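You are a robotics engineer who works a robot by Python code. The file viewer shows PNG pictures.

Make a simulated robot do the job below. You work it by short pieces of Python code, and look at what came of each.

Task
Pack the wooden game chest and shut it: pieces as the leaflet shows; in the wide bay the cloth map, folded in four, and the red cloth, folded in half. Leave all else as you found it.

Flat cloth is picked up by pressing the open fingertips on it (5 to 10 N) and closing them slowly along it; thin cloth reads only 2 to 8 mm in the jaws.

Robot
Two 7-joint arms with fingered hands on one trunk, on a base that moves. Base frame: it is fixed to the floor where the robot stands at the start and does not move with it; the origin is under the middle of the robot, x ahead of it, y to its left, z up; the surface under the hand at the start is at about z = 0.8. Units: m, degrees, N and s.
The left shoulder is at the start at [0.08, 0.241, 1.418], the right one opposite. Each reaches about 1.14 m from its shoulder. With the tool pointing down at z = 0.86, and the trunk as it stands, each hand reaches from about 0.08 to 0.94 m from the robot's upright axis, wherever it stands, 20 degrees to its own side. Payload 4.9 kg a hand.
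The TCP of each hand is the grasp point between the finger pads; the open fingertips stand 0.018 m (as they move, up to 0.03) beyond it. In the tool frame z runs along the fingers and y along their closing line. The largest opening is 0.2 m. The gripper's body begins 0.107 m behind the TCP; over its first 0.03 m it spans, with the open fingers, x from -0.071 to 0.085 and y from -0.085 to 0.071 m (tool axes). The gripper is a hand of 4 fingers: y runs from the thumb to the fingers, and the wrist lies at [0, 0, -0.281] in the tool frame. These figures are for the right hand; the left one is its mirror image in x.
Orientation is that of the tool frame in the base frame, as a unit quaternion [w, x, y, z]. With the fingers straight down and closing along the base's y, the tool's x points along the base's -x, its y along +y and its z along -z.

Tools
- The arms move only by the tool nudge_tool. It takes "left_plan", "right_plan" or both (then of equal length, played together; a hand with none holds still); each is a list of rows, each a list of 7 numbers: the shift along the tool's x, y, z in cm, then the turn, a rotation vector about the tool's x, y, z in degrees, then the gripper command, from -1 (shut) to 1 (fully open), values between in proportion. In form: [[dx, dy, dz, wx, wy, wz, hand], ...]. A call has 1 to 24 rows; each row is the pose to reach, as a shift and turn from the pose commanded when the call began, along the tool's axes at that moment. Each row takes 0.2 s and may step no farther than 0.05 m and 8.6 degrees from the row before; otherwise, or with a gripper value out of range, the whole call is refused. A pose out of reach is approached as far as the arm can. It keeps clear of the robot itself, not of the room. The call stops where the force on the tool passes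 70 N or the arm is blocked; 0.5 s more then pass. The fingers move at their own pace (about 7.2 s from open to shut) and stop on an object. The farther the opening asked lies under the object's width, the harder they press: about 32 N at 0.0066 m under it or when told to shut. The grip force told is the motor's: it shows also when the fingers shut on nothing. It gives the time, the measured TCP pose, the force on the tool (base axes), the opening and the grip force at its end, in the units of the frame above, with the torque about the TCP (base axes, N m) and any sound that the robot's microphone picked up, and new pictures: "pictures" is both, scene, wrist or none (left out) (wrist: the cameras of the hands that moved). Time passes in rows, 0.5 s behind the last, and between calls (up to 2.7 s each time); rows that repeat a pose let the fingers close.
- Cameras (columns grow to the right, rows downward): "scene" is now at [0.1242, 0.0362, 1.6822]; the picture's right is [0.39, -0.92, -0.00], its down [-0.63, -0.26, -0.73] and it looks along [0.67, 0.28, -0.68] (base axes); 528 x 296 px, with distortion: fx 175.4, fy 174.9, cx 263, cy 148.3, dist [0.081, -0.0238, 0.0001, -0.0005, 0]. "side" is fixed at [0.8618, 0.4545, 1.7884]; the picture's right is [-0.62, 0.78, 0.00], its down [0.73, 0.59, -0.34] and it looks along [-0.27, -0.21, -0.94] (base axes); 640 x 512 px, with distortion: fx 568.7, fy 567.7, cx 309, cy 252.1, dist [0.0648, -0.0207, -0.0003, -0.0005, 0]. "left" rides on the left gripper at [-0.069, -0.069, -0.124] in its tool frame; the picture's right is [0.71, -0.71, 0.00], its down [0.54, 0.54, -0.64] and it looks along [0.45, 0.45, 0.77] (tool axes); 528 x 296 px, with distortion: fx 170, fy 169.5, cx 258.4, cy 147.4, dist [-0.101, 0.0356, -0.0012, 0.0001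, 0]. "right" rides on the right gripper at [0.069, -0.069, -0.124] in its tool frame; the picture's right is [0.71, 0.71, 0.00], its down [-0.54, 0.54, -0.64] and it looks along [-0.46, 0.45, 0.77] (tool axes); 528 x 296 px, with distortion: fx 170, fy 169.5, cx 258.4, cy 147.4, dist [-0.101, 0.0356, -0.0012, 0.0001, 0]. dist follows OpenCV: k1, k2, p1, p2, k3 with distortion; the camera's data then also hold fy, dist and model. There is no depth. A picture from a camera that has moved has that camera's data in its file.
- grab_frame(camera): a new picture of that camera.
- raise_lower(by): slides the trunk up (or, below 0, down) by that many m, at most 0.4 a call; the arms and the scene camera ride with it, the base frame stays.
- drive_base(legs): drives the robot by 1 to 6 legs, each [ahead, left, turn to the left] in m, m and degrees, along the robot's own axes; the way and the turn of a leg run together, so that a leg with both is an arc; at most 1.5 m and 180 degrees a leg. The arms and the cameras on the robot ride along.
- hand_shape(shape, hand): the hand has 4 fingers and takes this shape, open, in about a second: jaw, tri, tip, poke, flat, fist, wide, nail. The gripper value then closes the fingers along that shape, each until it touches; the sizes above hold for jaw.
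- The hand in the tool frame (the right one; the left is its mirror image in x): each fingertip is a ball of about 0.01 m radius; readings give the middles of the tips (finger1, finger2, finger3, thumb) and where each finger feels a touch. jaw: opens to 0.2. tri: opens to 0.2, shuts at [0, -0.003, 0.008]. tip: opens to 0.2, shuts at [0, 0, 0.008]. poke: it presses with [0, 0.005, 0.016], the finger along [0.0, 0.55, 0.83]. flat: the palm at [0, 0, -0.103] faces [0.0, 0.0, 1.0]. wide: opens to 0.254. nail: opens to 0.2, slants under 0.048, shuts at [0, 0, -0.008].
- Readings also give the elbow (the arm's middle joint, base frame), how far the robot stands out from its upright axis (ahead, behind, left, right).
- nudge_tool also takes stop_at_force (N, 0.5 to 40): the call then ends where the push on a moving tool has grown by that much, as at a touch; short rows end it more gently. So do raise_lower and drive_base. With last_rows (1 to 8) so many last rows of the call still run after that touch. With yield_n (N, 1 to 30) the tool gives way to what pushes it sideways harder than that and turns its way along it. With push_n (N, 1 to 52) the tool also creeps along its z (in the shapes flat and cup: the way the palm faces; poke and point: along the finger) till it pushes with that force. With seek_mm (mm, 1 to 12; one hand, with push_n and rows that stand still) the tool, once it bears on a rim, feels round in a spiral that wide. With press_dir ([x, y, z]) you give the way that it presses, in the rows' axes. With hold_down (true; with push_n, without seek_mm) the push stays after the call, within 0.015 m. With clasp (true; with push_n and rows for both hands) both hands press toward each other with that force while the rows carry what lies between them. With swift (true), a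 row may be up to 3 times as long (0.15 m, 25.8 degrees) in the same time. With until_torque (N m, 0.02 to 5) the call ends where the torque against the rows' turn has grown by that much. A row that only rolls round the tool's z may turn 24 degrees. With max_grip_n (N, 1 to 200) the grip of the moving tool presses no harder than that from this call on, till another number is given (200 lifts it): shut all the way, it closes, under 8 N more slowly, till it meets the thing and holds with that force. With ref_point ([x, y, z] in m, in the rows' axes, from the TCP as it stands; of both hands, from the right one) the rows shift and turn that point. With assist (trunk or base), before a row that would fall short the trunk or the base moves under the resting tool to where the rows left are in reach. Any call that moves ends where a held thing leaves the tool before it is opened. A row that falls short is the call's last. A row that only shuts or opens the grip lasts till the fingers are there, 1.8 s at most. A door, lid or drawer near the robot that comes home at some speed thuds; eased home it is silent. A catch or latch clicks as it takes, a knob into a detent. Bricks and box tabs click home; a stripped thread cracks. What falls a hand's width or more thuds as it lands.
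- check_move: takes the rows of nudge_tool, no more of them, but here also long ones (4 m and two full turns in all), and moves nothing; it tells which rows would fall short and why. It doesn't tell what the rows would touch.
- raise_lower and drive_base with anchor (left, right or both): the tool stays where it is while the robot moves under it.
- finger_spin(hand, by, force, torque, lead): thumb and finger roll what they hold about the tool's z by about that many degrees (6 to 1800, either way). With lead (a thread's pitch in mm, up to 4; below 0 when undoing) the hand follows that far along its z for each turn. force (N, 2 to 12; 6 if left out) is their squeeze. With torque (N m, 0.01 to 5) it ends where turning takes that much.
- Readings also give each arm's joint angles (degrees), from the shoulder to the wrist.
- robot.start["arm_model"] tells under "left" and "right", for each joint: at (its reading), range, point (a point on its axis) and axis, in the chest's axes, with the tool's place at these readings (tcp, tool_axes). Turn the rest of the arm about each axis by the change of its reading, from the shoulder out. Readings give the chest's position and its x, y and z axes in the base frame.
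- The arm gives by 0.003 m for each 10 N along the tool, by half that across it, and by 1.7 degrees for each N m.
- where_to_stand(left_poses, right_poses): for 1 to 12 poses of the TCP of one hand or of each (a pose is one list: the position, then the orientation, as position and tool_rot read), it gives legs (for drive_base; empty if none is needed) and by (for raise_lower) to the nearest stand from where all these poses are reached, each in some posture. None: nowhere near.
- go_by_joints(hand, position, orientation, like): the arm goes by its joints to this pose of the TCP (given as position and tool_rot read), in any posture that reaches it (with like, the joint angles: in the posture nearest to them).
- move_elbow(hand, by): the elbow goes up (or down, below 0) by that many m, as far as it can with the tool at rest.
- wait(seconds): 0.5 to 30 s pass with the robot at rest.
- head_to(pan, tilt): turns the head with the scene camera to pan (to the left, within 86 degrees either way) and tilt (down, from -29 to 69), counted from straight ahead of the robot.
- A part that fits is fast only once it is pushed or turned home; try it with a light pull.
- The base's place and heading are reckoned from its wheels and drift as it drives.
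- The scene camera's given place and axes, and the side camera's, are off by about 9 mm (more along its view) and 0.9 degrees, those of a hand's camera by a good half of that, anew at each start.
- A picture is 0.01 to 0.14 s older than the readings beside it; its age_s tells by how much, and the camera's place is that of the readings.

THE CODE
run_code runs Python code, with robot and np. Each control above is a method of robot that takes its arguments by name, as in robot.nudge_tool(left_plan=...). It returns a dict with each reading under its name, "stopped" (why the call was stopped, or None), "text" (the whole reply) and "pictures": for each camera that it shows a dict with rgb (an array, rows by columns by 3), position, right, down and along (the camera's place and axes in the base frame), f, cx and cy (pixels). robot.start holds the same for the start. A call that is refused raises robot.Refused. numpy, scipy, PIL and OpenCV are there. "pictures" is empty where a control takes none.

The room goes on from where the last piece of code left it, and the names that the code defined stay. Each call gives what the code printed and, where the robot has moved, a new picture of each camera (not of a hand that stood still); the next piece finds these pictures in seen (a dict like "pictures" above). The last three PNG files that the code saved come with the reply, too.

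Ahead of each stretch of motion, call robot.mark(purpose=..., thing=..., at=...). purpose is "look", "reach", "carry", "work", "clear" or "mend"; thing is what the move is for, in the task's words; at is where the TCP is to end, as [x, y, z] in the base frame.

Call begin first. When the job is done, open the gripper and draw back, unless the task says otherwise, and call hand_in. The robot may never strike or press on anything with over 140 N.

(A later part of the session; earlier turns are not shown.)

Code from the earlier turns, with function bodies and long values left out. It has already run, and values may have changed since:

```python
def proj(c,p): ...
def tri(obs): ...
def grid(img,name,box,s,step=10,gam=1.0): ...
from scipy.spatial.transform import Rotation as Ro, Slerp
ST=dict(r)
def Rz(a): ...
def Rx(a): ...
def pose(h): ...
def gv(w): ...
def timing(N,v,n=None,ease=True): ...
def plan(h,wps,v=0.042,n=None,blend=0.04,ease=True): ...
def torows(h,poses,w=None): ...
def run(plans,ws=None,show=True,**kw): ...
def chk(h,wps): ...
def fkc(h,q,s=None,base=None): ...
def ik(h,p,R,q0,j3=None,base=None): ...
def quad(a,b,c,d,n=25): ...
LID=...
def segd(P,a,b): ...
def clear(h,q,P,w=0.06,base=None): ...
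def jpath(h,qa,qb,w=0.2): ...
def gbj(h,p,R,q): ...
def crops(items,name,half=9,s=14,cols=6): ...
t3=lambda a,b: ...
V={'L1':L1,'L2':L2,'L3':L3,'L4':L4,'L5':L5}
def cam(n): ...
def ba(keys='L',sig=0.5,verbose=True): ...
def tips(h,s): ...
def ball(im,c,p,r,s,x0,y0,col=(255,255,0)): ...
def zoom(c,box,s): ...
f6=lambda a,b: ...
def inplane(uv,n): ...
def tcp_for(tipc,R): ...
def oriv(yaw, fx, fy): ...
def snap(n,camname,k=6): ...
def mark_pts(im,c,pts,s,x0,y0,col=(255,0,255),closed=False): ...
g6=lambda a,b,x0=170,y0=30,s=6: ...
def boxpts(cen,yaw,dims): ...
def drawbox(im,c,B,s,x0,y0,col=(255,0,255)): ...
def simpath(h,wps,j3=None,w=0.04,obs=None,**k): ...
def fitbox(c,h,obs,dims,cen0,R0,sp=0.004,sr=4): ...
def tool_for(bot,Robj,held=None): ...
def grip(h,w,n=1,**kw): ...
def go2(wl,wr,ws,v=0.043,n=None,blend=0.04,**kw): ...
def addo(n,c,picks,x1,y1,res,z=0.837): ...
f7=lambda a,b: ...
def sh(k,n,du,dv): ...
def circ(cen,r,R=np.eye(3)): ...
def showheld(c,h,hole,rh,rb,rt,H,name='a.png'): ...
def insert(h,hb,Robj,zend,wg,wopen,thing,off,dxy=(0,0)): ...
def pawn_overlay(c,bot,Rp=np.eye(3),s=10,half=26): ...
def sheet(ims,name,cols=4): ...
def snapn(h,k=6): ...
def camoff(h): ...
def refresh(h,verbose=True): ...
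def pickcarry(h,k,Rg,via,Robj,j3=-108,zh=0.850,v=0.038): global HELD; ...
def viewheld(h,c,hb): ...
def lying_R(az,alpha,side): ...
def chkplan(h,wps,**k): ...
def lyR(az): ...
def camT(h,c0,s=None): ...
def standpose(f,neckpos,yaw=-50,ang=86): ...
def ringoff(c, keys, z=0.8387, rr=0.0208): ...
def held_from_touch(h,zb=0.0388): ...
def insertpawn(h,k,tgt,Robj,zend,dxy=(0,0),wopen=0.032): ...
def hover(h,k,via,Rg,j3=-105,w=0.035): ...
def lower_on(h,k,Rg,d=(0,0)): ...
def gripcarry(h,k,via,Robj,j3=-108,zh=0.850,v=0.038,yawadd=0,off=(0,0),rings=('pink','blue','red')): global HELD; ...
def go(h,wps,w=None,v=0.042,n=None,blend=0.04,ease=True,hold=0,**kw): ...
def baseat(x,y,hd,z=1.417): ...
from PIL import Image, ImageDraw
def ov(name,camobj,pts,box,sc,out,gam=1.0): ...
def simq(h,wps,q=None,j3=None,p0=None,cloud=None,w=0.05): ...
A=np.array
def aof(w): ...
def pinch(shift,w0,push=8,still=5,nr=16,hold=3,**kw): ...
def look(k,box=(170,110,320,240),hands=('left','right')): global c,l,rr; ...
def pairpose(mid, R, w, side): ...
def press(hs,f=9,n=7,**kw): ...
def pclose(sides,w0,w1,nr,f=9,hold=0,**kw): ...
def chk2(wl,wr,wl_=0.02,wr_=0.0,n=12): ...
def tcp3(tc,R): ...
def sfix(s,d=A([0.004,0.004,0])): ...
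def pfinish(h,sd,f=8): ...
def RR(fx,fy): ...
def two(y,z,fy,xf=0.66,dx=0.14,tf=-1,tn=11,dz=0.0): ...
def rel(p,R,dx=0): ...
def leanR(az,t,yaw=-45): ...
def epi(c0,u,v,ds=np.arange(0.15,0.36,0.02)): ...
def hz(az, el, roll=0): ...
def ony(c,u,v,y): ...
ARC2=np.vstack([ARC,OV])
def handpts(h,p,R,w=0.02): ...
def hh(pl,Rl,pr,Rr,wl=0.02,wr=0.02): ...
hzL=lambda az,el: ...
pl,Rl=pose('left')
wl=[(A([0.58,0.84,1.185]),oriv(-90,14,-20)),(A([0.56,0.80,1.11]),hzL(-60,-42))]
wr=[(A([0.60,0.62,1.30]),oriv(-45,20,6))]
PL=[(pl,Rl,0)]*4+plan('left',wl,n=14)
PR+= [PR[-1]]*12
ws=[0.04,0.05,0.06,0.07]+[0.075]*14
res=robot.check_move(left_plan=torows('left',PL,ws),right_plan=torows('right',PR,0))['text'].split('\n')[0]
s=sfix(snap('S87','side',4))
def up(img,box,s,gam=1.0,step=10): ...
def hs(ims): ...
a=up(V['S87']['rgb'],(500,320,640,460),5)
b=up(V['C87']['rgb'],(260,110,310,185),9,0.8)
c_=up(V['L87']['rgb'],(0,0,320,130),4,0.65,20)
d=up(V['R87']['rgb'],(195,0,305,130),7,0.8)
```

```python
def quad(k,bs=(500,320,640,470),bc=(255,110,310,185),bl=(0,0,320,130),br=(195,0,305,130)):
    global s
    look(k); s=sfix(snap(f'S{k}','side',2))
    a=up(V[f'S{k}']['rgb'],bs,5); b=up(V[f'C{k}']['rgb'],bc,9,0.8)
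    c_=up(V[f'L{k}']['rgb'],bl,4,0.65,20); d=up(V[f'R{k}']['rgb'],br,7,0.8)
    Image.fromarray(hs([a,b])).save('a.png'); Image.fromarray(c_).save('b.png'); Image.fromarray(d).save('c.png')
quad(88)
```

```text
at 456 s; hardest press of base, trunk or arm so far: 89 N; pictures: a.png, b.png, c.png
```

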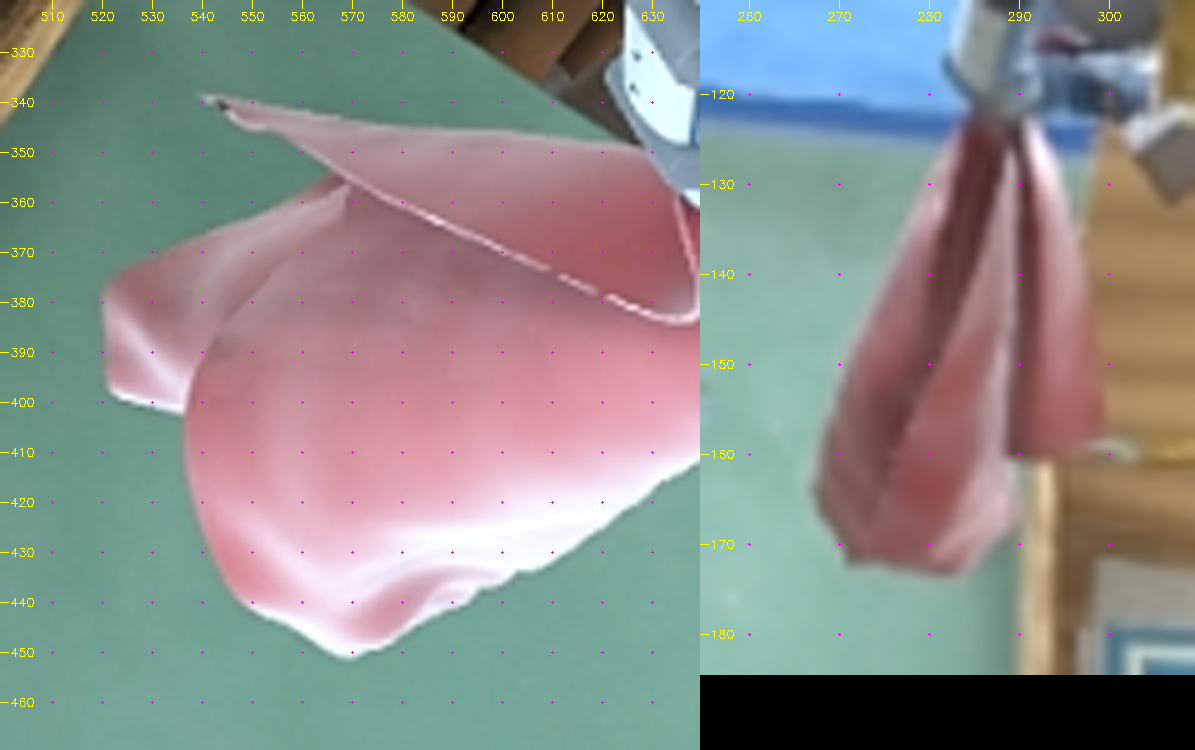

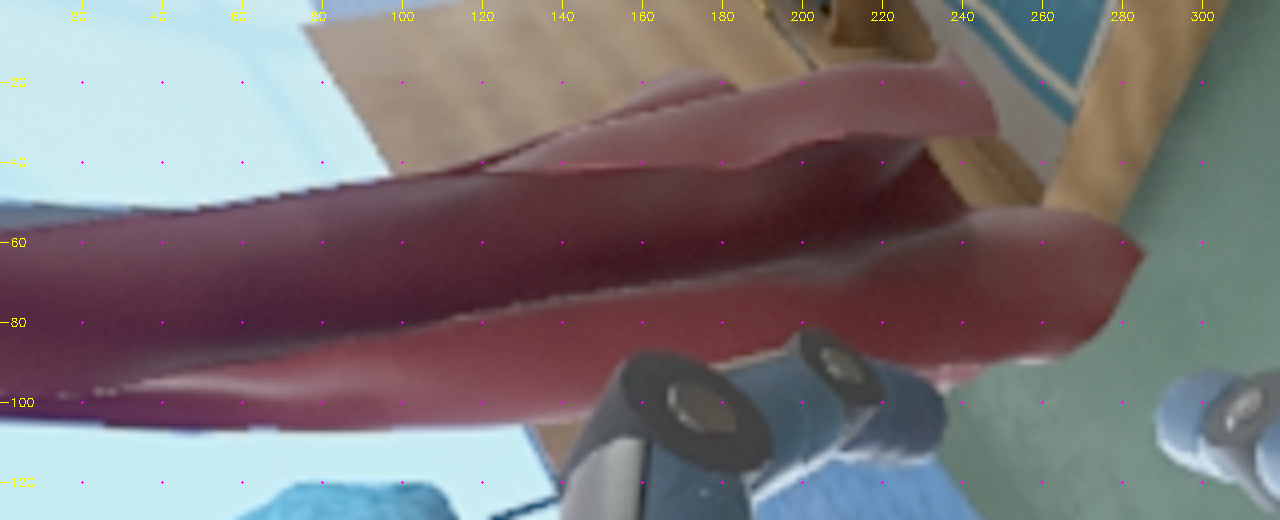

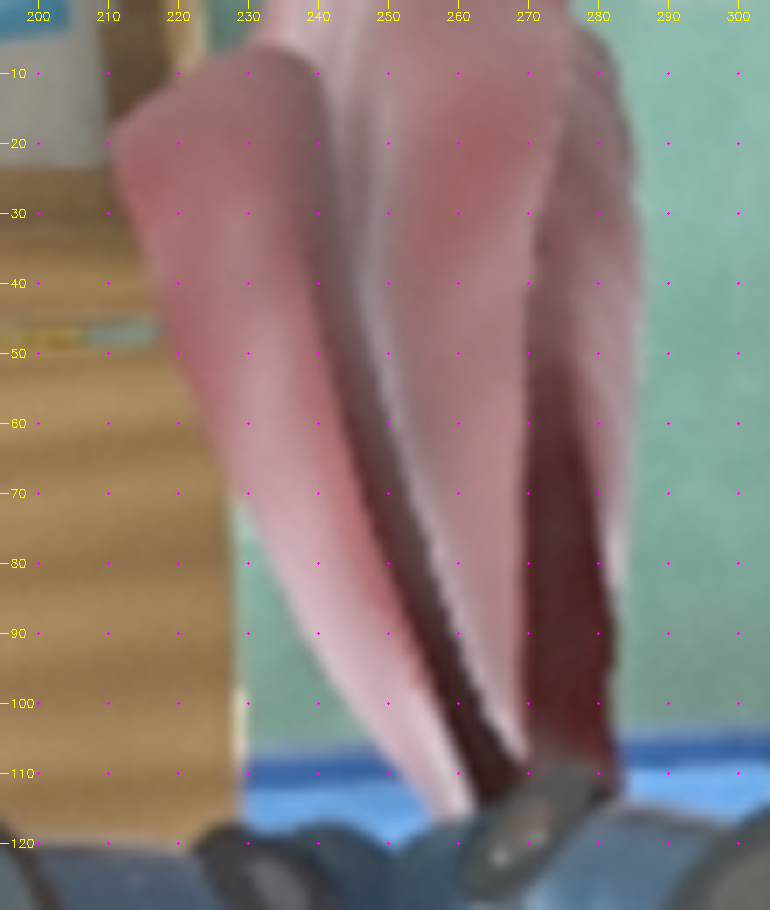

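```python
L8,R8,C8=cam('L88'),cam('R88'),cam('C88'); S8=s
print(np.round(L8['position'],3),np.round(R8['position'],3))
def show(c0,uv,ds):
    print(uv)
    for p in epi(c0,*uv,ds): print('  ',p.round(3),'C',np.ravel(proj(C8,p)).round(0),'S',np.ravel(proj(S8,p)).round(0),'R',np.ravel(proj(R8,p)).round(0),'L',np.ravel(proj(L8,p)).round(0))
show(L8,(249,33),np.arange(0.22,0.36,0.02))
show(L8,(285,63),np.arange(0.28,0.42,0.02))
show(L8,(238,16),np.arange(0.26,0.38,0.02))
show(L8,(170,18),np.arange(0.26,0.38,0.02))
show(S8,(540,339),np.arange(0.78,0.92,0.02))
```

```text
[0.427 0.833 1.202] [0.473 0.614 1.382]
(249, 33)
   [0.528 0.695 1.062] C [268. 170.] S [634. 375.] R [295. -42.] L [249.  33.]
   [0.537 0.683 1.05 ] C [271. 170.] S [616. 375.] R [283. -35.] L [249.  33.]
   [0.546 0.67  1.037] C [274. 171.] S [598. 376.] R [273. -29.] L [249.  33.]
   [0.555 0.658 1.024] C [277. 171.] S [581. 377.] R [263. -23.] L [249.  33.]
   [0.564 0.645 1.012] C [280. 171.] S [565. 378.] R [254. -18.] L [249.  33.]
   [0.573 0.633 0.999] C [282. 171.] S [549. 378.] R [247. -14.] L [249.  33.]
   [0.582 0.62  0.986] C [285. 171.] S [534. 379.] R [239. -10.] L [249.  33.]
(285, 63)
   [0.566 0.713 0.991] C [264. 171.] S [603. 414.] R [291. -19.] L [285.  63.]
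   [0.576 0.704 0.975] C [267. 171.] S [589. 417.] R [284. -15.] L [285.  63.]
   [0.586 0.696 0.96 ] C [269. 171.] S [574. 419.] R [278. -11.] L [285.  63.]
   [0.596 0.687 0.945] C [270. 172.] S [561. 422.] R [272.  -8.] L [285.  63.]
   [0.606 0.679 0.93 ] C [272. 172.] S [547. 424.] R [266.  -4.] L [285.  63.]
   [0.616 0.67  0.915] C [274. 172.] S [534. 426.] R [262.  -1.] L [285.  63.]
   [0.626 0.662 0.9  ] C [276. 172.] S [522. 429.] R [257.   1.] L [285.  63.]
(238, 16)
   [0.534 0.653 1.047] C [278. 172.] S [594. 359.] R [262. -38.] L [238.  16.]
   [0.543 0.64  1.035] C [281. 172.] S [577. 359.] R [252. -33.] L [238.  16.]
   [0.551 0.626 1.023] C [284. 173.] S [561. 359.] R [243. -27.] L [238.  16.]
   [0.559 0.612 1.011] C [287. 173.] S [545. 359.] R [234. -23.] L [238.  16.]
   [0.567 0.598 0.999] C [290. 173.] S [529. 359.] R [226. -18.] L [238.  16.]
   [0.576 0.584 0.987] C [293. 173.] S [514. 358.] R [219. -14.] L [238.  16.]
(170, 18)
   [0.554 0.622 1.118] C [288. 159.] S [590. 345.] R [243.  -2.] L [170.  18.]
   [0.564 0.606 1.111] C [292. 159.] S [571. 344.] R [230.   6.] L [170.  18.]
   [0.573 0.589 1.105] C [296. 158.] S [552. 343.] R [219.  12.] L [170.  18.]
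   [0.583 0.573 1.098] C [299. 158.] S [534. 342.] R [209.  18.] L [170.  18.]
   [0.593 0.557 1.092] C [303. 157.] S [516. 341.] R [200.  24.] L [170.  18.]
   [0.603 0.541 1.085] C [307. 157.] S [498. 340.] R [191.  29.] L [170.  18.]
(540, 339)
   [0.567 0.581 1.077] C [297. 164.] S [540. 339.] R [214.  -1.] L [187.   9.]
   [0.559 0.585 1.059] C [295. 168.] S [540. 339.] R [216. -12.] L [200.   5.]
   [0.552 0.588 1.041] C [294. 171.] S [540. 339.] R [218. -23.] L [214.   1.]
   [0.544 0.591 1.023] C [292. 175.] S [540. 339.] R [219. -34.] L [227.  -3.]
   [0.537 0.595 1.004] C [291. 179.] S [540. 339.] R [221. -45.] L [239.  -7.]
   [0.529 0.598 0.986] C [289. 182.] S [540. 339.] R [223. -56.] L [252. -11.]
   [0.522 0.602 0.968] C [288. 186.] S [540. 339.] R [224. -68.] L [264. -14.]
   [0.514 0.605 0.95 ] C [287. 189.] S [540. 339.] R [226. -80.] L [275. -17.]
at 456 s; hardest press of base, trunk or arm so far: 89 N; pictures: none, as the robot has not moved
```

```python
show(R8,(211,19),np.arange(0.27,0.35,0.01))
show(R8,(234,6),np.arange(0.27,0.35,0.01))
show(S8,(546,344),np.arange(0.72,0.82,0.01))
show(S8,(590,366),np.arange(0.62,0.72,0.02))
print(tri([(R8,211,19),(C8,299.5,157)]))
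print(tri([(L8,249,33),(C8,272,171)]))
grid(V['S88']['rgb'],'a.png',(530,325,600,375),14,5)
grid(V['C88']['rgb'],'b.png',(262,135,305,180),22,5,gam=0.8)
grid(V['L88']['rgb'],'c.png',(110,0,270,70),8,10,gam=0.7)
```

```text
(211, 19)
   [0.571 0.58  1.132] C [299. 155.] S [555. 332.] R [211.  19.] L [144.  12.]
   [0.575 0.579 1.123] C [299. 156.] S [550. 335.] R [211.  19.] L [152.  14.]
   [0.578 0.578 1.114] C [299. 156.] S [544. 338.] R [211.  19.] L [160.  17.]
   [0.582 0.576 1.104] C [299. 157.] S [538. 342.] R [211.  19.] L [167.  19.]
   [0.586 0.575 1.095] C [299. 158.] S [533. 345.] R [211.  19.] L [173.  21.]
   [0.589 0.574 1.086] C [299. 158.] S [528. 348.] R [211.  19.] L [179.  22.]
   [0.593 0.573 1.077] C [299. 159.] S [523. 351.] R [211.  19.] L [184.  24.]
   [0.596 0.571 1.068] C [299. 160.] S [518. 354.] R [211.  19.] L [190.  25.]
(234, 6)
   [0.559 0.61  1.126] C [291. 157.] S [582. 341.] R [234.   6.] L [159.  17.]
   [0.563 0.61  1.116] C [291. 158.] S [577. 345.] R [234.   6.] L [168.  20.]
   [0.566 0.61  1.107] C [290. 159.] S [572. 349.] R [234.   6.] L [175.  22.]
   [0.569 0.61  1.097] C [290. 160.] S [567. 352.] R [234.   6.] L [183.  24.]
   [0.572 0.61  1.088] C [290. 160.] S [562. 355.] R [234.   6.] L [189.  26.]
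   [0.575 0.61  1.078] C [290. 161.] S [557. 359.] R [234.   6.] L [196.  28.]
   [0.579 0.61  1.069] C [289. 162.] S [553. 362.] R [234.   6.] L [202.  30.]
   [0.582 0.61  1.059] C [289. 162.] S [548. 365.] R [234.   6.] L [207.  31.]
(546, 344)
   [0.591 0.579 1.133] C [299. 151.] S [546. 344.] R [213.  35.] L [147.  27.]
   [0.587 0.581 1.124] C [299. 153.] S [546. 344.] R [214.  29.] L [154.  25.]
   [0.583 0.583 1.115] C [298. 155.] S [546. 344.] R [215.  23.] L [161.  23.]
   [0.579 0.584 1.106] C [297. 157.] S [546. 344.] R [216.  17.] L [168.  20.]
   [0.576 0.586 1.097] C [296. 159.] S [546. 344.] R [218.  11.] L [175.  18.]
   [0.572 0.588 1.087] C [295. 161.] S [546. 344.] R [219.   6.] L [182.  16.]
   [0.568 0.59  1.078] C [294. 163.] S [546. 344.] R [220.   0.] L [189.  14.]
   [0.564 0.592 1.069] C [294. 165.] S [546. 344.] R [221.  -5.] L [196.  12.]
   [0.561 0.594 1.06 ] C [293. 167.] S [546. 344.] R [222. -11.] L [203.  10.]
   [0.557 0.595 1.051] C [292. 169.] S [546. 344.] R [223. -16.] L [209.   8.]
(590, 366)
   [0.625 0.601 1.235] C [298. 125.] S [590. 366.] R [232. 106.] L [67. 73.]
   [0.618 0.606 1.217] C [296. 130.] S [590. 366.] R [235.  91.] L [86. 69.]
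   [0.61  0.611 1.199] C [294. 135.] S [590. 366.] R [238.  76.] L [103.  64.]
   [0.602 0.616 1.181] C [292. 139.] S [590. 366.] R [242.  62.] L [119.  59.]
   [0.595 0.621 1.163] C [290. 144.] S [590. 366.] R [245.  49.] L [135.  54.]
(array([0.58186727, 0.57519469, 1.10467581]), [array([-0.9,  0. ]), array([-0.3, -0. ])])
(array([0.53922406, 0.67813144, 1.04443623]), [array([ 0.6, -0.8]), array([ 0. , -0.3])])
at 456 s; hardest press of base, trunk or arm so far: 89 N; pictures: a.png, b.png, c.png
```

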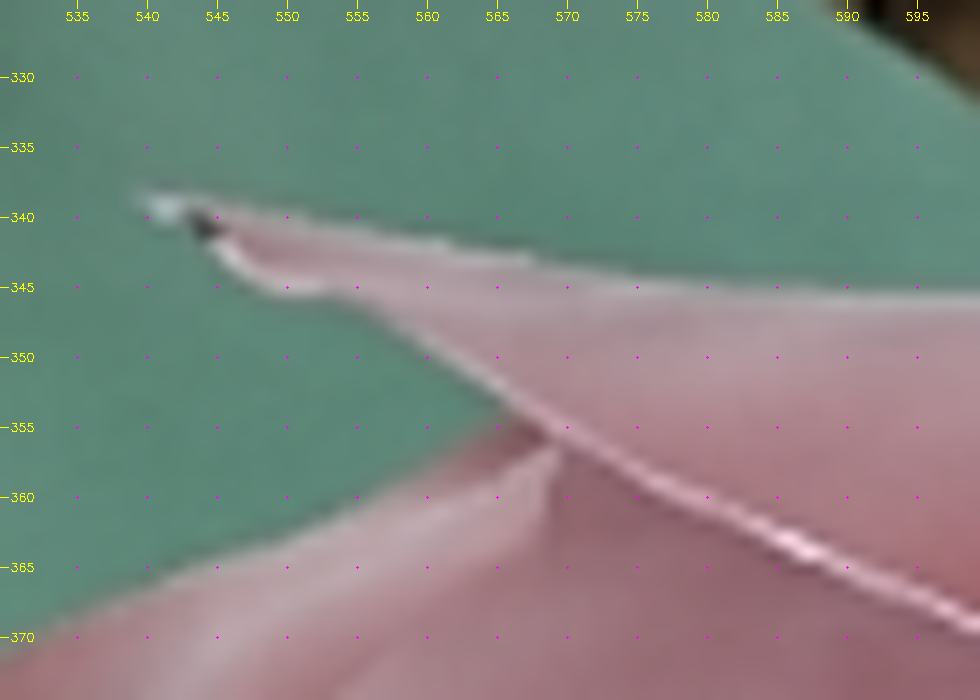

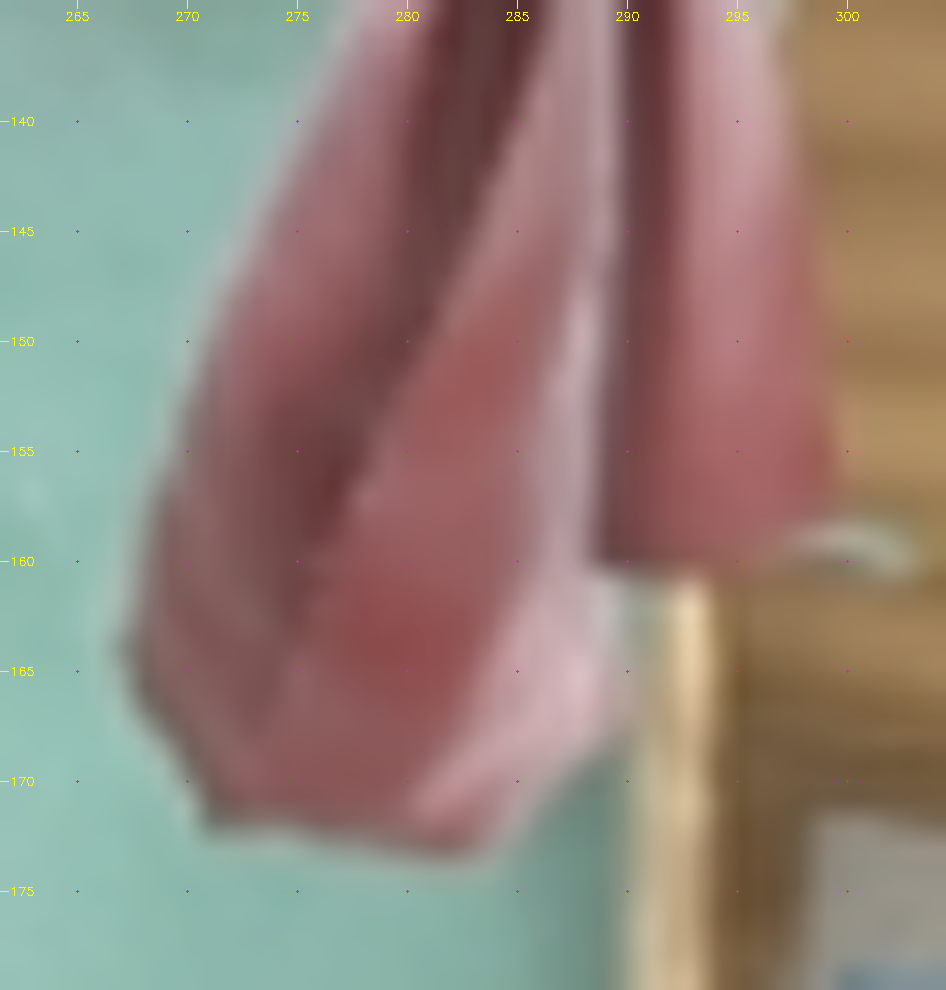

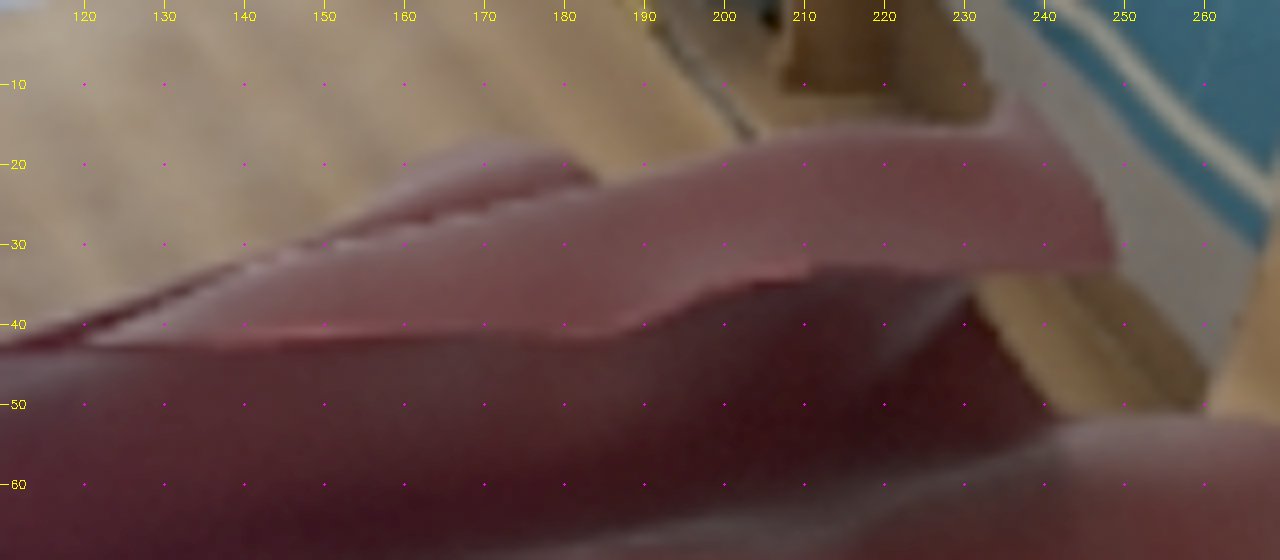

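```python
pr,Rr=pose('right')
th=-176
ax=A([0.59,0.53,1.30])
wr=[(pr+(ax-pr)*t,oriv(-45+th*t,20-4*t,6-6*t)) for t in (1/3,2/3,1)]
Dn=ax+A([0.002,0,0])+Rz(th)@(A([0.581,0.576,1.106])-A([0.602,0.62,1.30])); print('D',Dn.round(3),'az',109+th)
RL=hzL(109+th,-4)
wl=[(Dn+A([0,0,0.018])-RL[:,2]*0.085,RL)]
simq('left',wl+[(Dn+A([0,0,0.018])+RL[:,2]*0.015,RL)],cloud=ARC2); simq('right',wr,cloud=LID)
PL=plan('left',wl,n=24);PR=plan('right',wr,n=24,ease=False)
print(min(hh(a[0],a[1],b[0],b[1],0.075) for a,b in zip(PL,PR)))
res=robot.check_move(left_plan=torows('left',PL,0.06),right_plan=torows('right',PR,0))['text'].split('\n')[0]; print(res)
```

```text
D [0.61  0.575 1.106] az -67
[0.577 0.653 1.13 ] q [  91.   34. -111.  127.   90.  -38.   -6.] elb [0.13 1.13 1.04] wr [0.47 0.92 1.14] e 0.0 {}
[0.616 0.562 1.123] q [  73.   27. -100.  120.   76.  -37.    2.] elb [0.2  1.07 1.01] wr [0.51 0.82 1.14] e 0.0 {}
[0.597 0.59  1.3  ] q [ 41. 111. -79. 126.  95. -81. 101.] elb [0.44 0.17 1.58] wr [0.51 0.58 1.57] e 0.0 {}
[0.593 0.56  1.3  ] q [ 45. 113. -80. 126.  98. -80. 156.] elb [0.41 0.15 1.6 ] wr [0.52 0.55 1.57] e 0.0 {}
[0.59 0.53 1.3 ] q [ 58. 124. -90. 117. 123. -62. 172.] elb [0.33 0.12 1.67] wr [0.59 0.43 1.58] e 10.874 {}
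0.12395663106504644
right hand would fall short: row 19, 20, 21, 22, 23, 24 (row 19: the arm would meet the robot's body; short by 0.002 m and 5.0 degrees; another posture of the arm reaches the last pose; with assist the robot looks for a place from which the rows are in reach)
at 456 s; hardest press of base, trunk or arm so far: 89 N; pictures: scene, side
```

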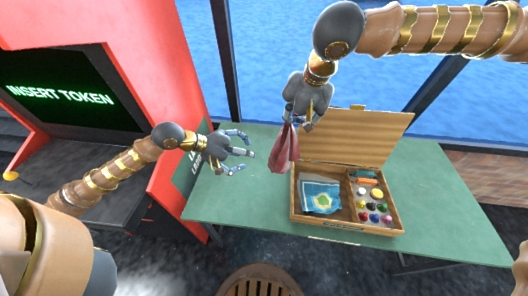

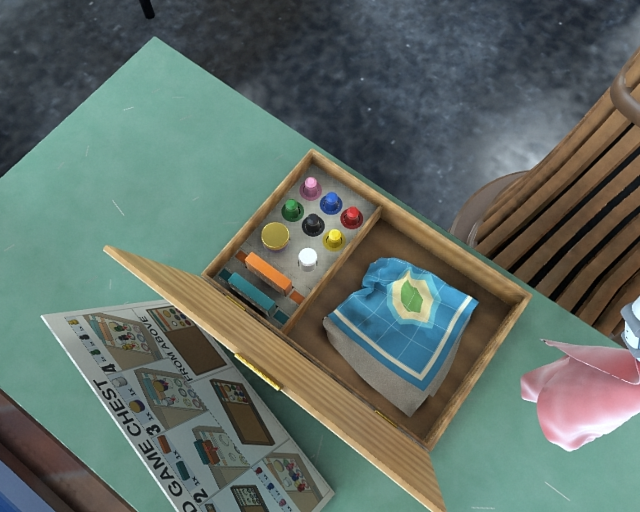

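```python
th=182
wr=[(pr+(ax-pr)*t,oriv(-45+th*t,20-6*t,6-4*t)) for t in (1/3,2/3,1)]
Dn=ax+A([0.002,0,0])+Rz(th)@(A([0.581,0.576,1.106])-A([0.602,0.62,1.30])); print('D',Dn.round(3),'az',109+th-360)
RL=hzL(109+th,-3)
wl=[(Dn+A([0,0,0.016])-RL[:,2]*0.09,RL)]
simq('left',wl,cloud=ARC2); simq('right',wr,cloud=LID)
PL=plan('left',wl,n=14); PL=[(*pose('left'),0)]*10+PL
PR=plan('right',wr,n=24)
print(min(hh(a[0],a[1],b[0],b[1],0.075) for a,b in zip(PL,PR)))
res=robot.check_move(left_plan=torows('left',PL,0.06),right_plan=torows('right',PR,0))['text'].split('\n')[0]; print(res)
print(max(np.degrees(Ro.from_matrix(a[1].T@b[1]).magnitude()) for a,b in zip(PR[:-1],PR[1:])))
```

```text
D [0.611 0.575 1.106] az -69
[0.579 0.659 1.127] q [  91.   32. -109.  124.   95.  -42.  -11.] elb [0.13 1.12 1.03] wr [0.48 0.93 1.14] e 0.0 {}
[0.597 0.59  1.3  ] q [ 43. 108. -77. 127.  93. -83. -19.] elb [0.44 0.15 1.56] wr [0.5  0.56 1.57] e 0.0 {}
[0.593 0.56  1.3  ] q [ 46. 105. -76. 127.  95. -86. -84.] elb [0.42 0.13 1.54] wr [0.51 0.54 1.57] e 0.0 {}
[0.59 0.53 1.3 ] q [  48.  102.  -74.  125.   97.  -91. -148.] elb [0.42 0.12 1.52] wr [0.53 0.52 1.58] e 0.0 {}
0.13254232711032882
right hand would fall short: row 24 (row 24: the arm would meet the robot's body; short by 0.0 m and 41.0 degrees; another posture of the arm reaches the last pose; with assist the robot looks for a place from which the rows are in reach)
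8.201080766362878
at 456 s; hardest press of base, trunk or arm so far: 89 N; pictures: scene, side
```

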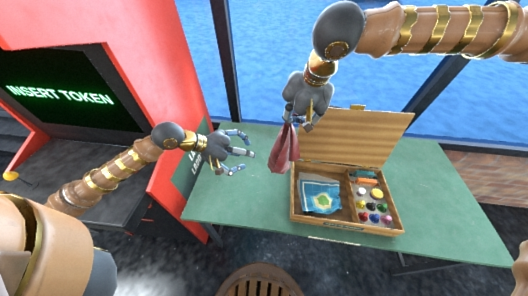

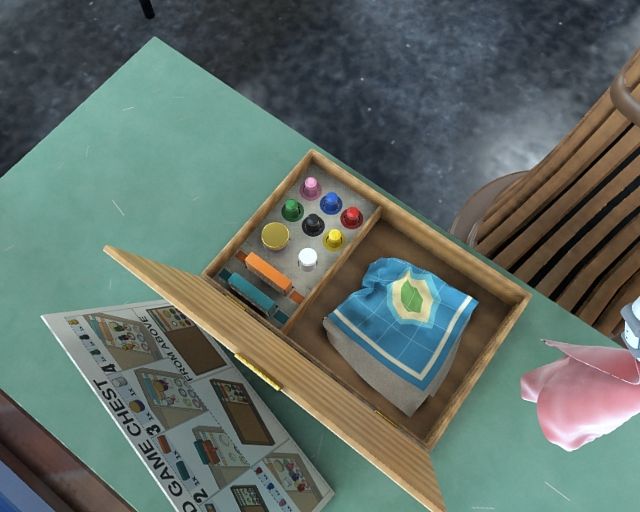

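```python
th=175
wr=[(pr+(ax-pr)*t,oriv(-45+th*t,20-6*t,6-4*t)) for t in (1/3,2/3,1)]
Dn=ax+A([0.002,0,0])+Rz(th)@(A([0.581,0.576,1.106])-A([0.602,0.62,1.30]))
RL=hzL(-72,-3)
wl=[(Dn+A([0,0,0.016])-RL[:,2]*0.09,RL)]
PL=plan('left',wl,n=14); PL=[(*pose('left'),0)]*10+PL
PR=plan('right',wr,n=24)
res=robot.check_move(left_plan=torows('left',PL,0.065),right_plan=torows('right',PR,0))['text'].split('\n')[0]; print(res)
if res.startswith('every'):
    robot.mark(purpose='reach',thing='red cloth (second corner)',at=[float(x) for x in wl[0][0]])
    r=run({'left':PL,'right':PR},{'left':[0.075]*10+[0.068]*14,'right':0})
```

```text
every row is in reach
t 462.1 stopped: None base [0.0233, 0.6558, 0.2] chest [0.0267, 0.6538, 1.4155]
left [0.5877, 0.657, 1.1262] [0.668, 0.62, 0.378, -0.162] F [0.0, -3.3, -1.0] w 0.0672 g 0.1 q [86.8, 33.9, -105.4, 123.4, 97.4, -43.3, -12.2] elb [0.155, 1.132, 1.038]
right [0.5893, 0.5302, 1.3] [-0.064, 0.9, -0.419, 0.102] F [0.5, 0.5, -0.3] w 0.0117 g 24.5 q [47.5, 102.9, -73.8, 127.1, 96.5, -90.9, -138.4] elb [0.424, 0.12, 1.527]
at 462 s; hardest press of base, trunk or arm so far: 89 N; pictures: scene, right, left, side
```

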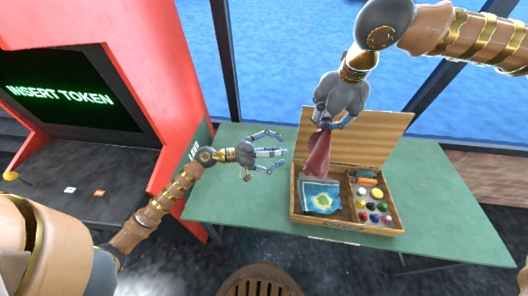

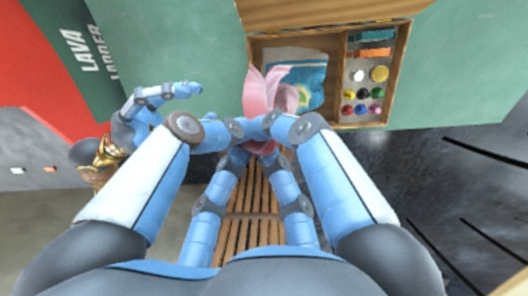

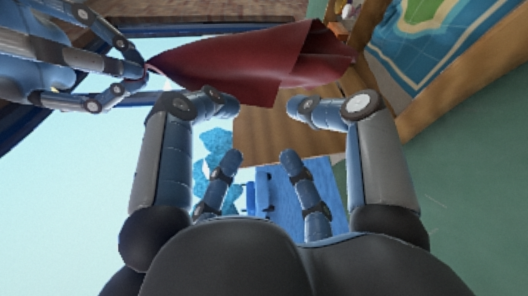

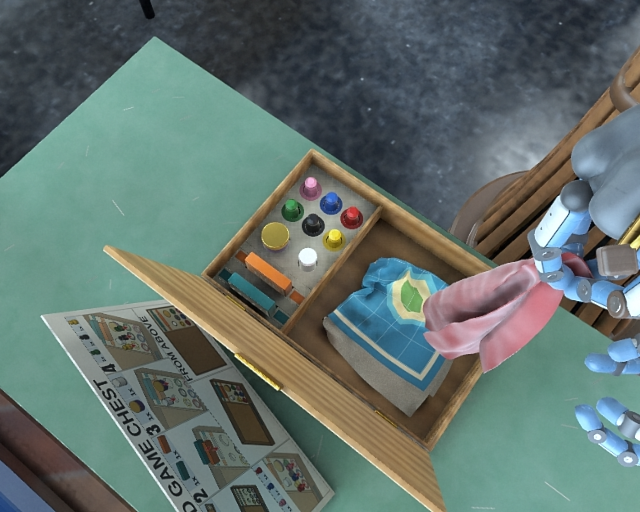

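```python
look(89); quad(89,bs=(400,280,640,480),bc=(280,110,340,190),bl=(40,20,360,170),br=(195,0,335,130))
```

```text
at 465 s; hardest press of base, trunk or arm so far: 89 N; pictures: a.png, b.png, c.png
```

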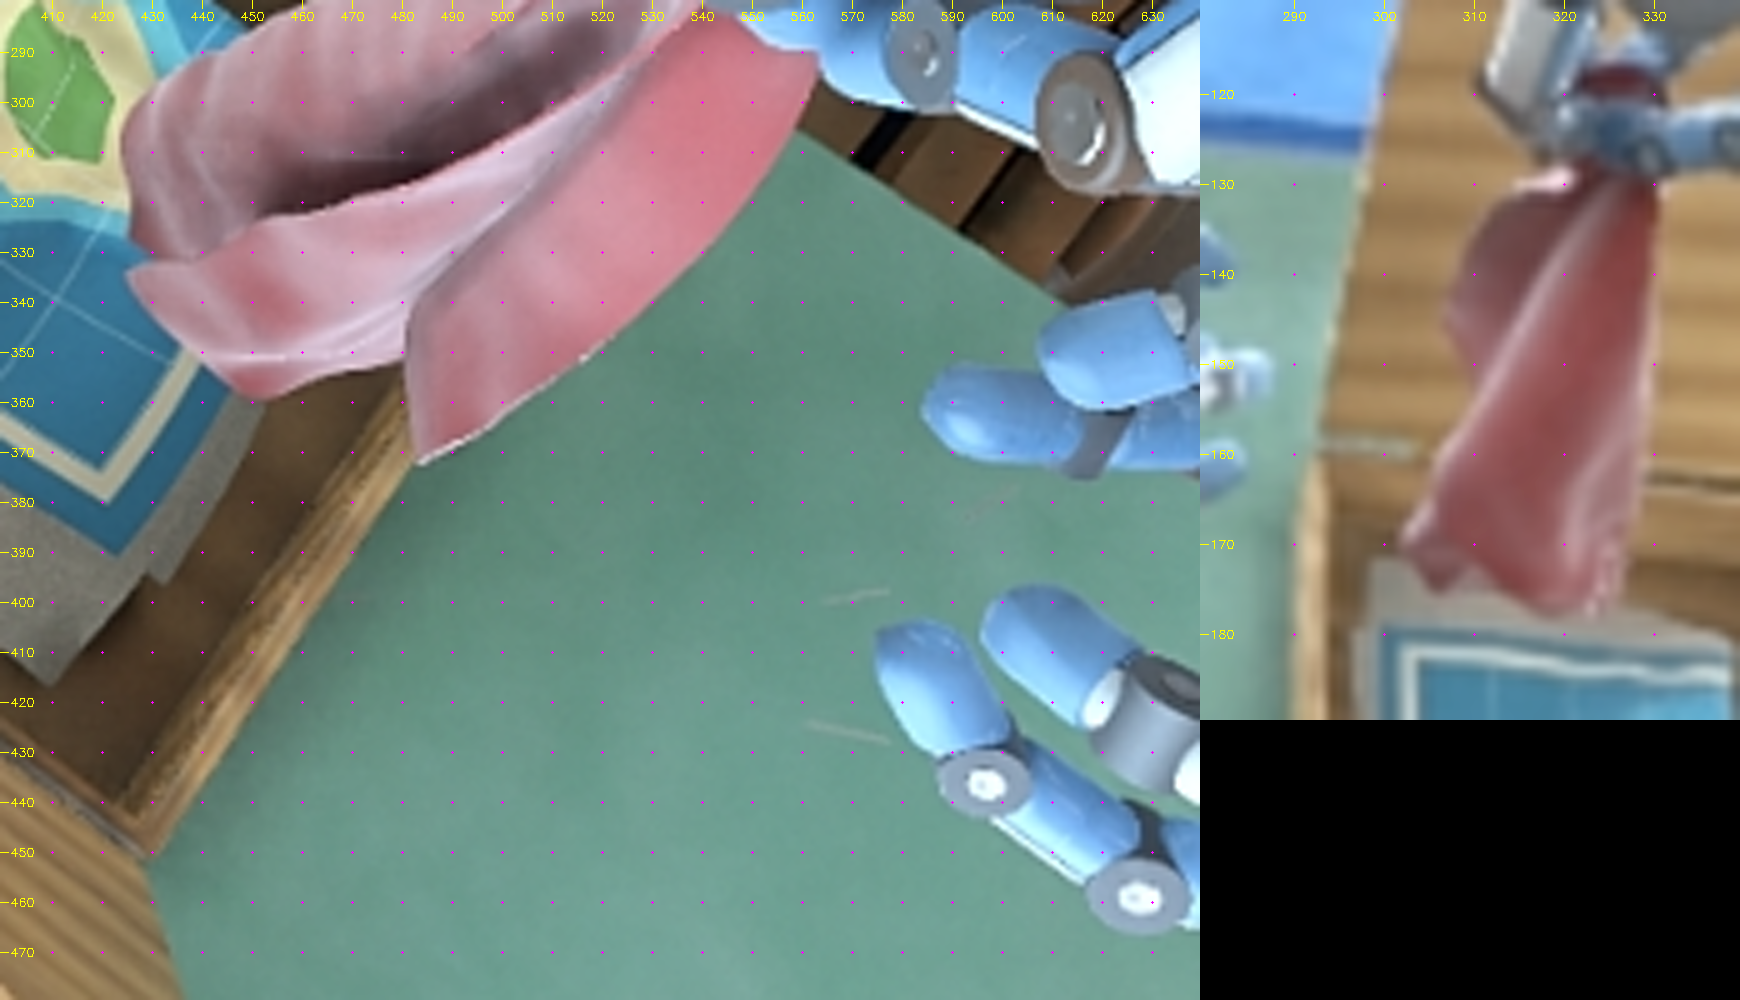

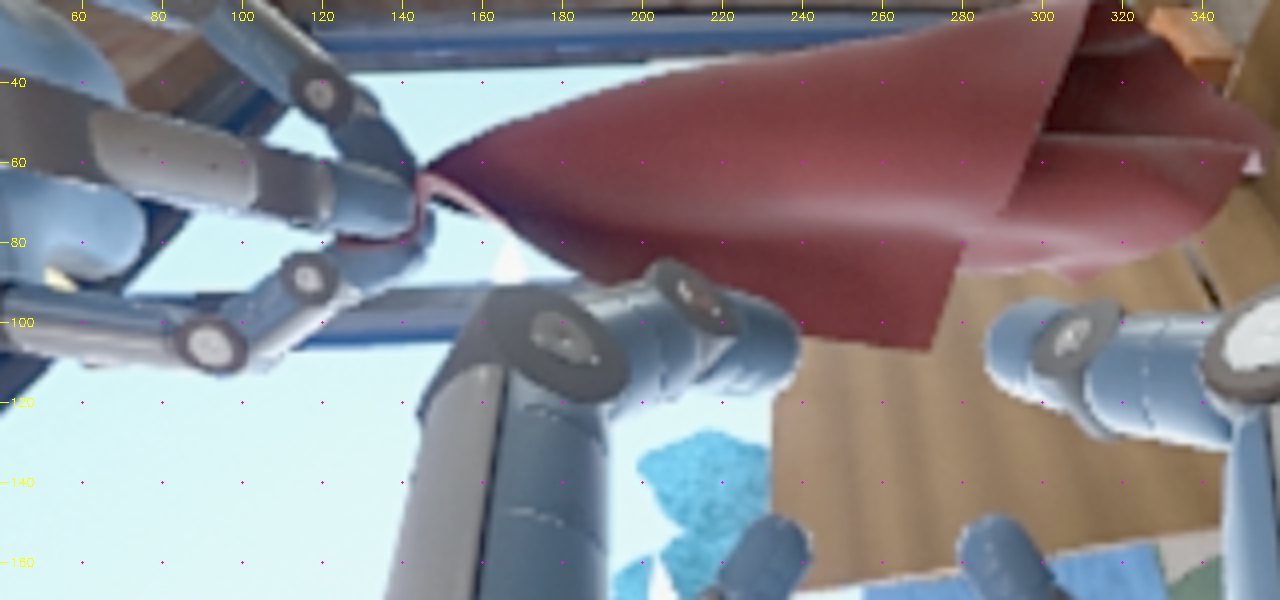

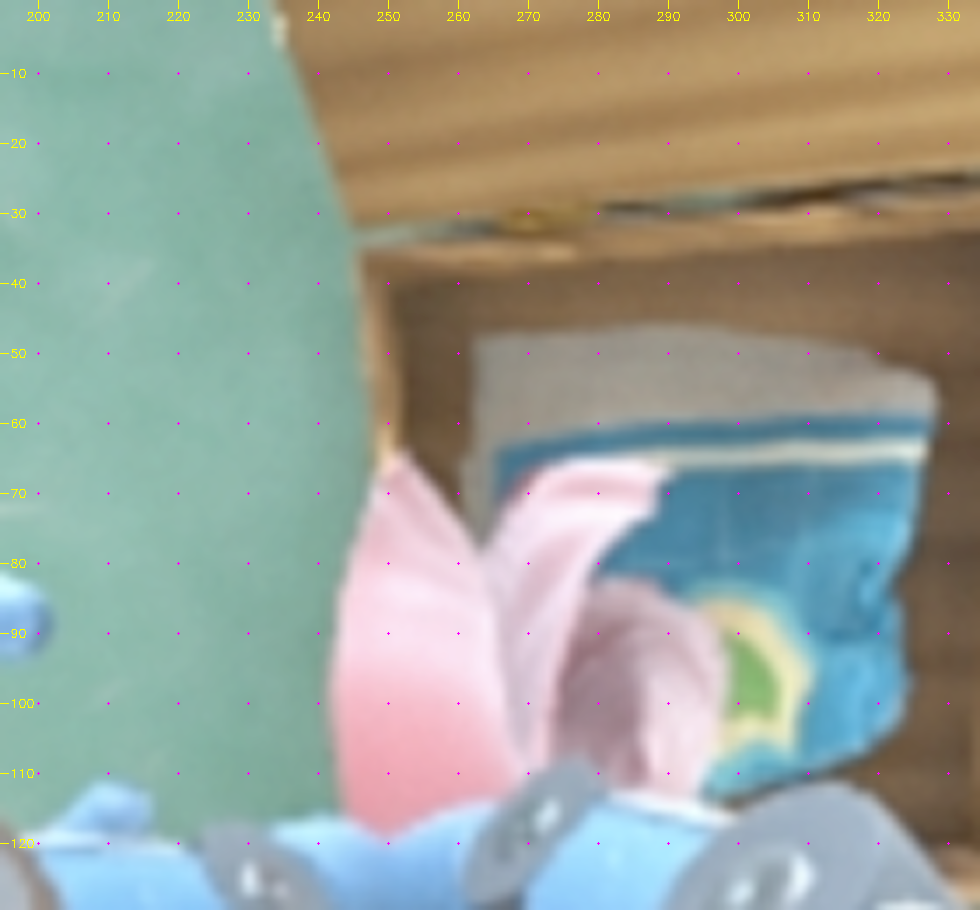

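```python
L8,R8,C8=cam('L89'),cam('R89'),cam('C89'); S8=s
print(tri([(L8,272,107),(S8,483,372),(R8,251,64)]))
print(tri([(L8,272,107),(R8,251,64)]))
show(L8,(280,80),np.arange(0.19,0.27,0.01))
show(L8,(276,93),np.arange(0.21,0.27,0.01))
show(L8,(245,104),np.arange(0.19,0.26,0.01))
print(pose('left'),tips('left',ST))
```

```text
(array([0.65450307, 0.54409514, 1.09959012]), [array([-0.4, -0.3]), array([-1.9,  0.7]), array([-0.8,  1. ])])
(array([0.65619466, 0.54276744, 1.09866286]), [array([ 0. , -0.1]), array([-0.1, -0.1])])
(280, 80)
   [0.562 0.6   1.105] C [293. 160.] S [565. 341.] R [227. 116.] L [280.  80.]
   [0.568 0.592 1.103] C [295. 159.] S [555. 341.] R [231. 113.] L [280.  80.]
   [0.574 0.584 1.101] C [297. 159.] S [546. 341.] R [234. 110.] L [280.  80.]
   [0.579 0.576 1.099] C [299. 158.] S [538. 341.] R [238. 107.] L [280.  80.]
   [0.585 0.568 1.098] C [301. 157.] S [529. 340.] R [242. 103.] L [280.  80.]
   [0.591 0.56  1.096] C [302. 157.] S [520. 340.] R [246. 100.] L [280.  80.]
   [0.597 0.552 1.094] C [304. 156.] S [511. 340.] R [249.  97.] L [280.  80.]
   [0.602 0.544 1.092] C [306. 156.] S [502. 340.] R [253.  93.] L [280.  80.]
   [0.608 0.536 1.09 ] C [308. 155.] S [494. 340.] R [257.  90.] L [280.  80.]
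(276, 93)
   [0.586 0.592 1.106] C [295. 156.] S [549. 352.] R [229. 105.] L [276.  93.]
   [0.592 0.585 1.104] C [297. 155.] S [540. 353.] R [233. 101.] L [276.  93.]
   [0.598 0.577 1.102] C [298. 154.] S [531. 353.] R [236.  97.] L [276.  93.]
   [0.605 0.569 1.101] C [300. 153.] S [522. 353.] R [240.  94.] L [276.  93.]
   [0.611 0.562 1.099] C [302. 153.] S [513. 354.] R [243.  90.] L [276.  93.]
   [0.617 0.554 1.098] C [304. 152.] S [505. 354.] R [247.  86.] L [276.  93.]
   [0.624 0.547 1.096] C [306. 151.] S [496. 354.] R [251.  82.] L [276.  93.]
(245, 104)
   [0.583 0.613 1.142] C [291. 150.] S [580. 356.] R [214. 111.] L [245. 104.]
   [0.59  0.605 1.142] C [293. 149.] S [571. 357.] R [217. 107.] L [245. 104.]
   [0.597 0.598 1.143] C [295. 147.] S [562. 357.] R [220. 103.] L [245. 104.]
   [0.603 0.591 1.143] C [297. 146.] S [553. 358.] R [224.  99.] L [245. 104.]
   [0.61  0.583 1.143] C [298. 145.] S [544. 358.] R [227.  95.] L [245. 104.]
   [0.617 0.576 1.143] C [300. 144.] S [535. 359.] R [231.  90.] L [245. 104.]
   [0.624 0.569 1.143] C [302. 143.] S [526. 360.] R [235.  86.] L [245. 104.]
   [0.631 0.562 1.143] C [304. 142.] S [517. 360.] R [239.  81.] L [245. 104.]
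(array([0.5877, 0.657 , 1.1262]), array([[ 0.66166009,  0.68532196,  0.30420344],
       [ 0.25235058,  0.17850827, -0.95102785],
       [-0.7060631 ,  0.70602309, -0.0548296 ]])) [[0.56146338 0.63876077 1.15656216]
 [0.61979387 0.65716549 1.15548491]
 [0.61805391 0.66027857 1.09548223]
 [0.55986039 0.64121332 1.09418567]]
at 465 s; hardest press of base, trunk or arm so far: 89 N; pictures: none, as the robot has not moved
```

```python
pr,Rr=pose('right'); D0=A([0.655,0.543,1.099]); 
for th in (30,25):
    ax=A([0.56,0.55,1.30]); wr=[(ax,Rz(th)@Rr)]
    Dn=ax+Rz(th)@(D0-pr); RL=hzL(-108,-2)
    G=ax+Rz(th)@(A([0.636,0.534,1.116])-pr)
    wl=[(G-RL[:,2]*0.085,RL)]
    print(Dn.round(3),G.round(3))
    simq('left',wl+[(G,RL)],cloud=np.vstack([ARC2,LID])); simq('right',wr,cloud=LID)
    PL=plan('left',wl,n=10); PR=plan('right',wr,n=10)
    res=robot.check_move(left_plan=torows('left',PL,0.056),right_plan=torows('right',PR,0))['text'].split('\n')[0]; print(res)
    if res.startswith('every'): break
if res.startswith('every'):
    robot.mark(purpose='reach',thing='red cloth (second corner)',at=[float(x) for x in wl[0][0]])
    r=run({'left':PL,'right':PR},{'left':0.056,'right':0})
```

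```text
[0.61  0.594 1.099] [0.599 0.577 1.116]
[0.625 0.657 1.119] q [ 48.  45. -77.  86. 131. -78. -38.] elb [0.35 1.11 1.11] wr [0.72 0.93 1.12] e 0.0 {'up': 0.042, 'fore': 0.05}
[0.599 0.577 1.116] q [ 44.  43. -79.  91. 128. -70. -36.] elb [0.35 1.08 1.09] wr [0.69 0.85 1.12] e 0.0 {'up': 0.044, 'fore': 0.054}
[0.56 0.55 1.3 ] q [  48.   98.  -71.  128.   99.  -90. -168.] elb [0.42 0.11 1.49] wr [0.51 0.51 1.58] e 0.0 {}
every row is in reach
t 467.3 stopped: None base [0.0233, 0.6558, 0.2] chest [0.0279, 0.6537, 1.4154]
left [0.6244, 0.6571, 1.1203] [0.592, 0.7, 0.169, -0.361] F [1.3, -3.2, -2.7] w 0.0559 g 0.1 q [50.1, 44.3, -77.7, 90.1, 129.4, -77.2, -35.9] elb [0.337, 1.113, 1.102]
right [0.56, 0.55, 1.2997] [-0.09, 0.978, -0.172, 0.08] F [0.5, -0.8, 0.4] w 0.0117 g 24.8 q [48.3, 98.2, -70.3, 129.9, 99.0, -89.9, -166.3] elb [0.424, 0.109, 1.493]
at 467 s; hardest press of base, trunk or arm so far: 89 N; pictures: scene, right, left, side
```

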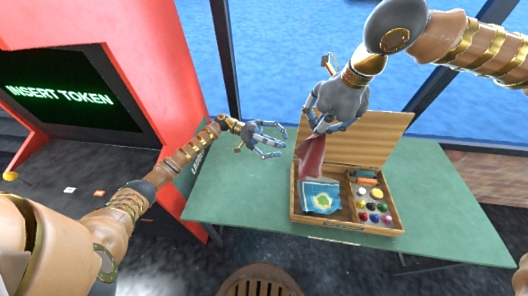

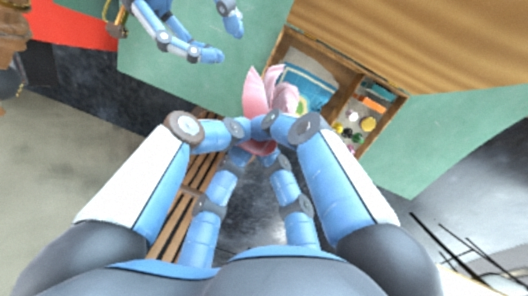

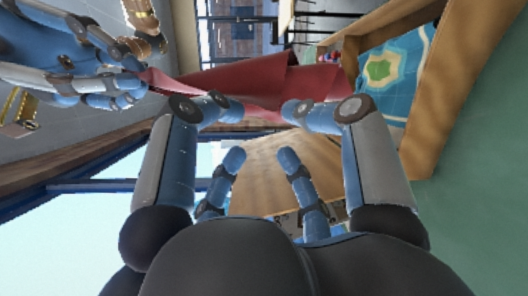

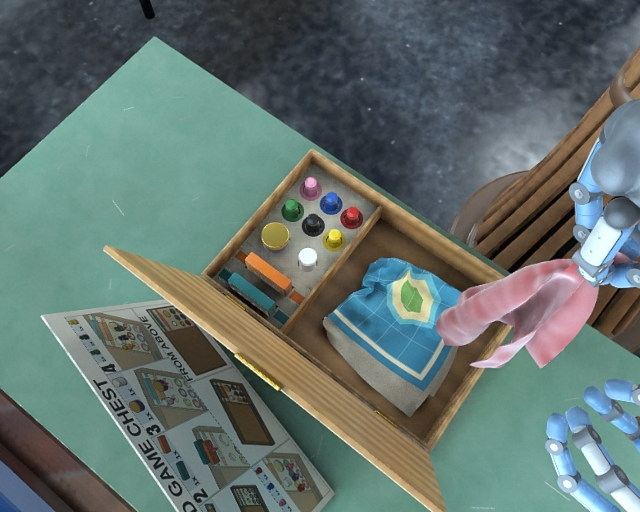

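```python
look(90); quad(90,bs=(470,280,640,440),bc=(280,110,330,190),bl=(120,20,380,170),br=(215,30,325,130))
```

```text
at 469 s; hardest press of base, trunk or arm so far: 89 N; pictures: a.png, b.png, c.png
```

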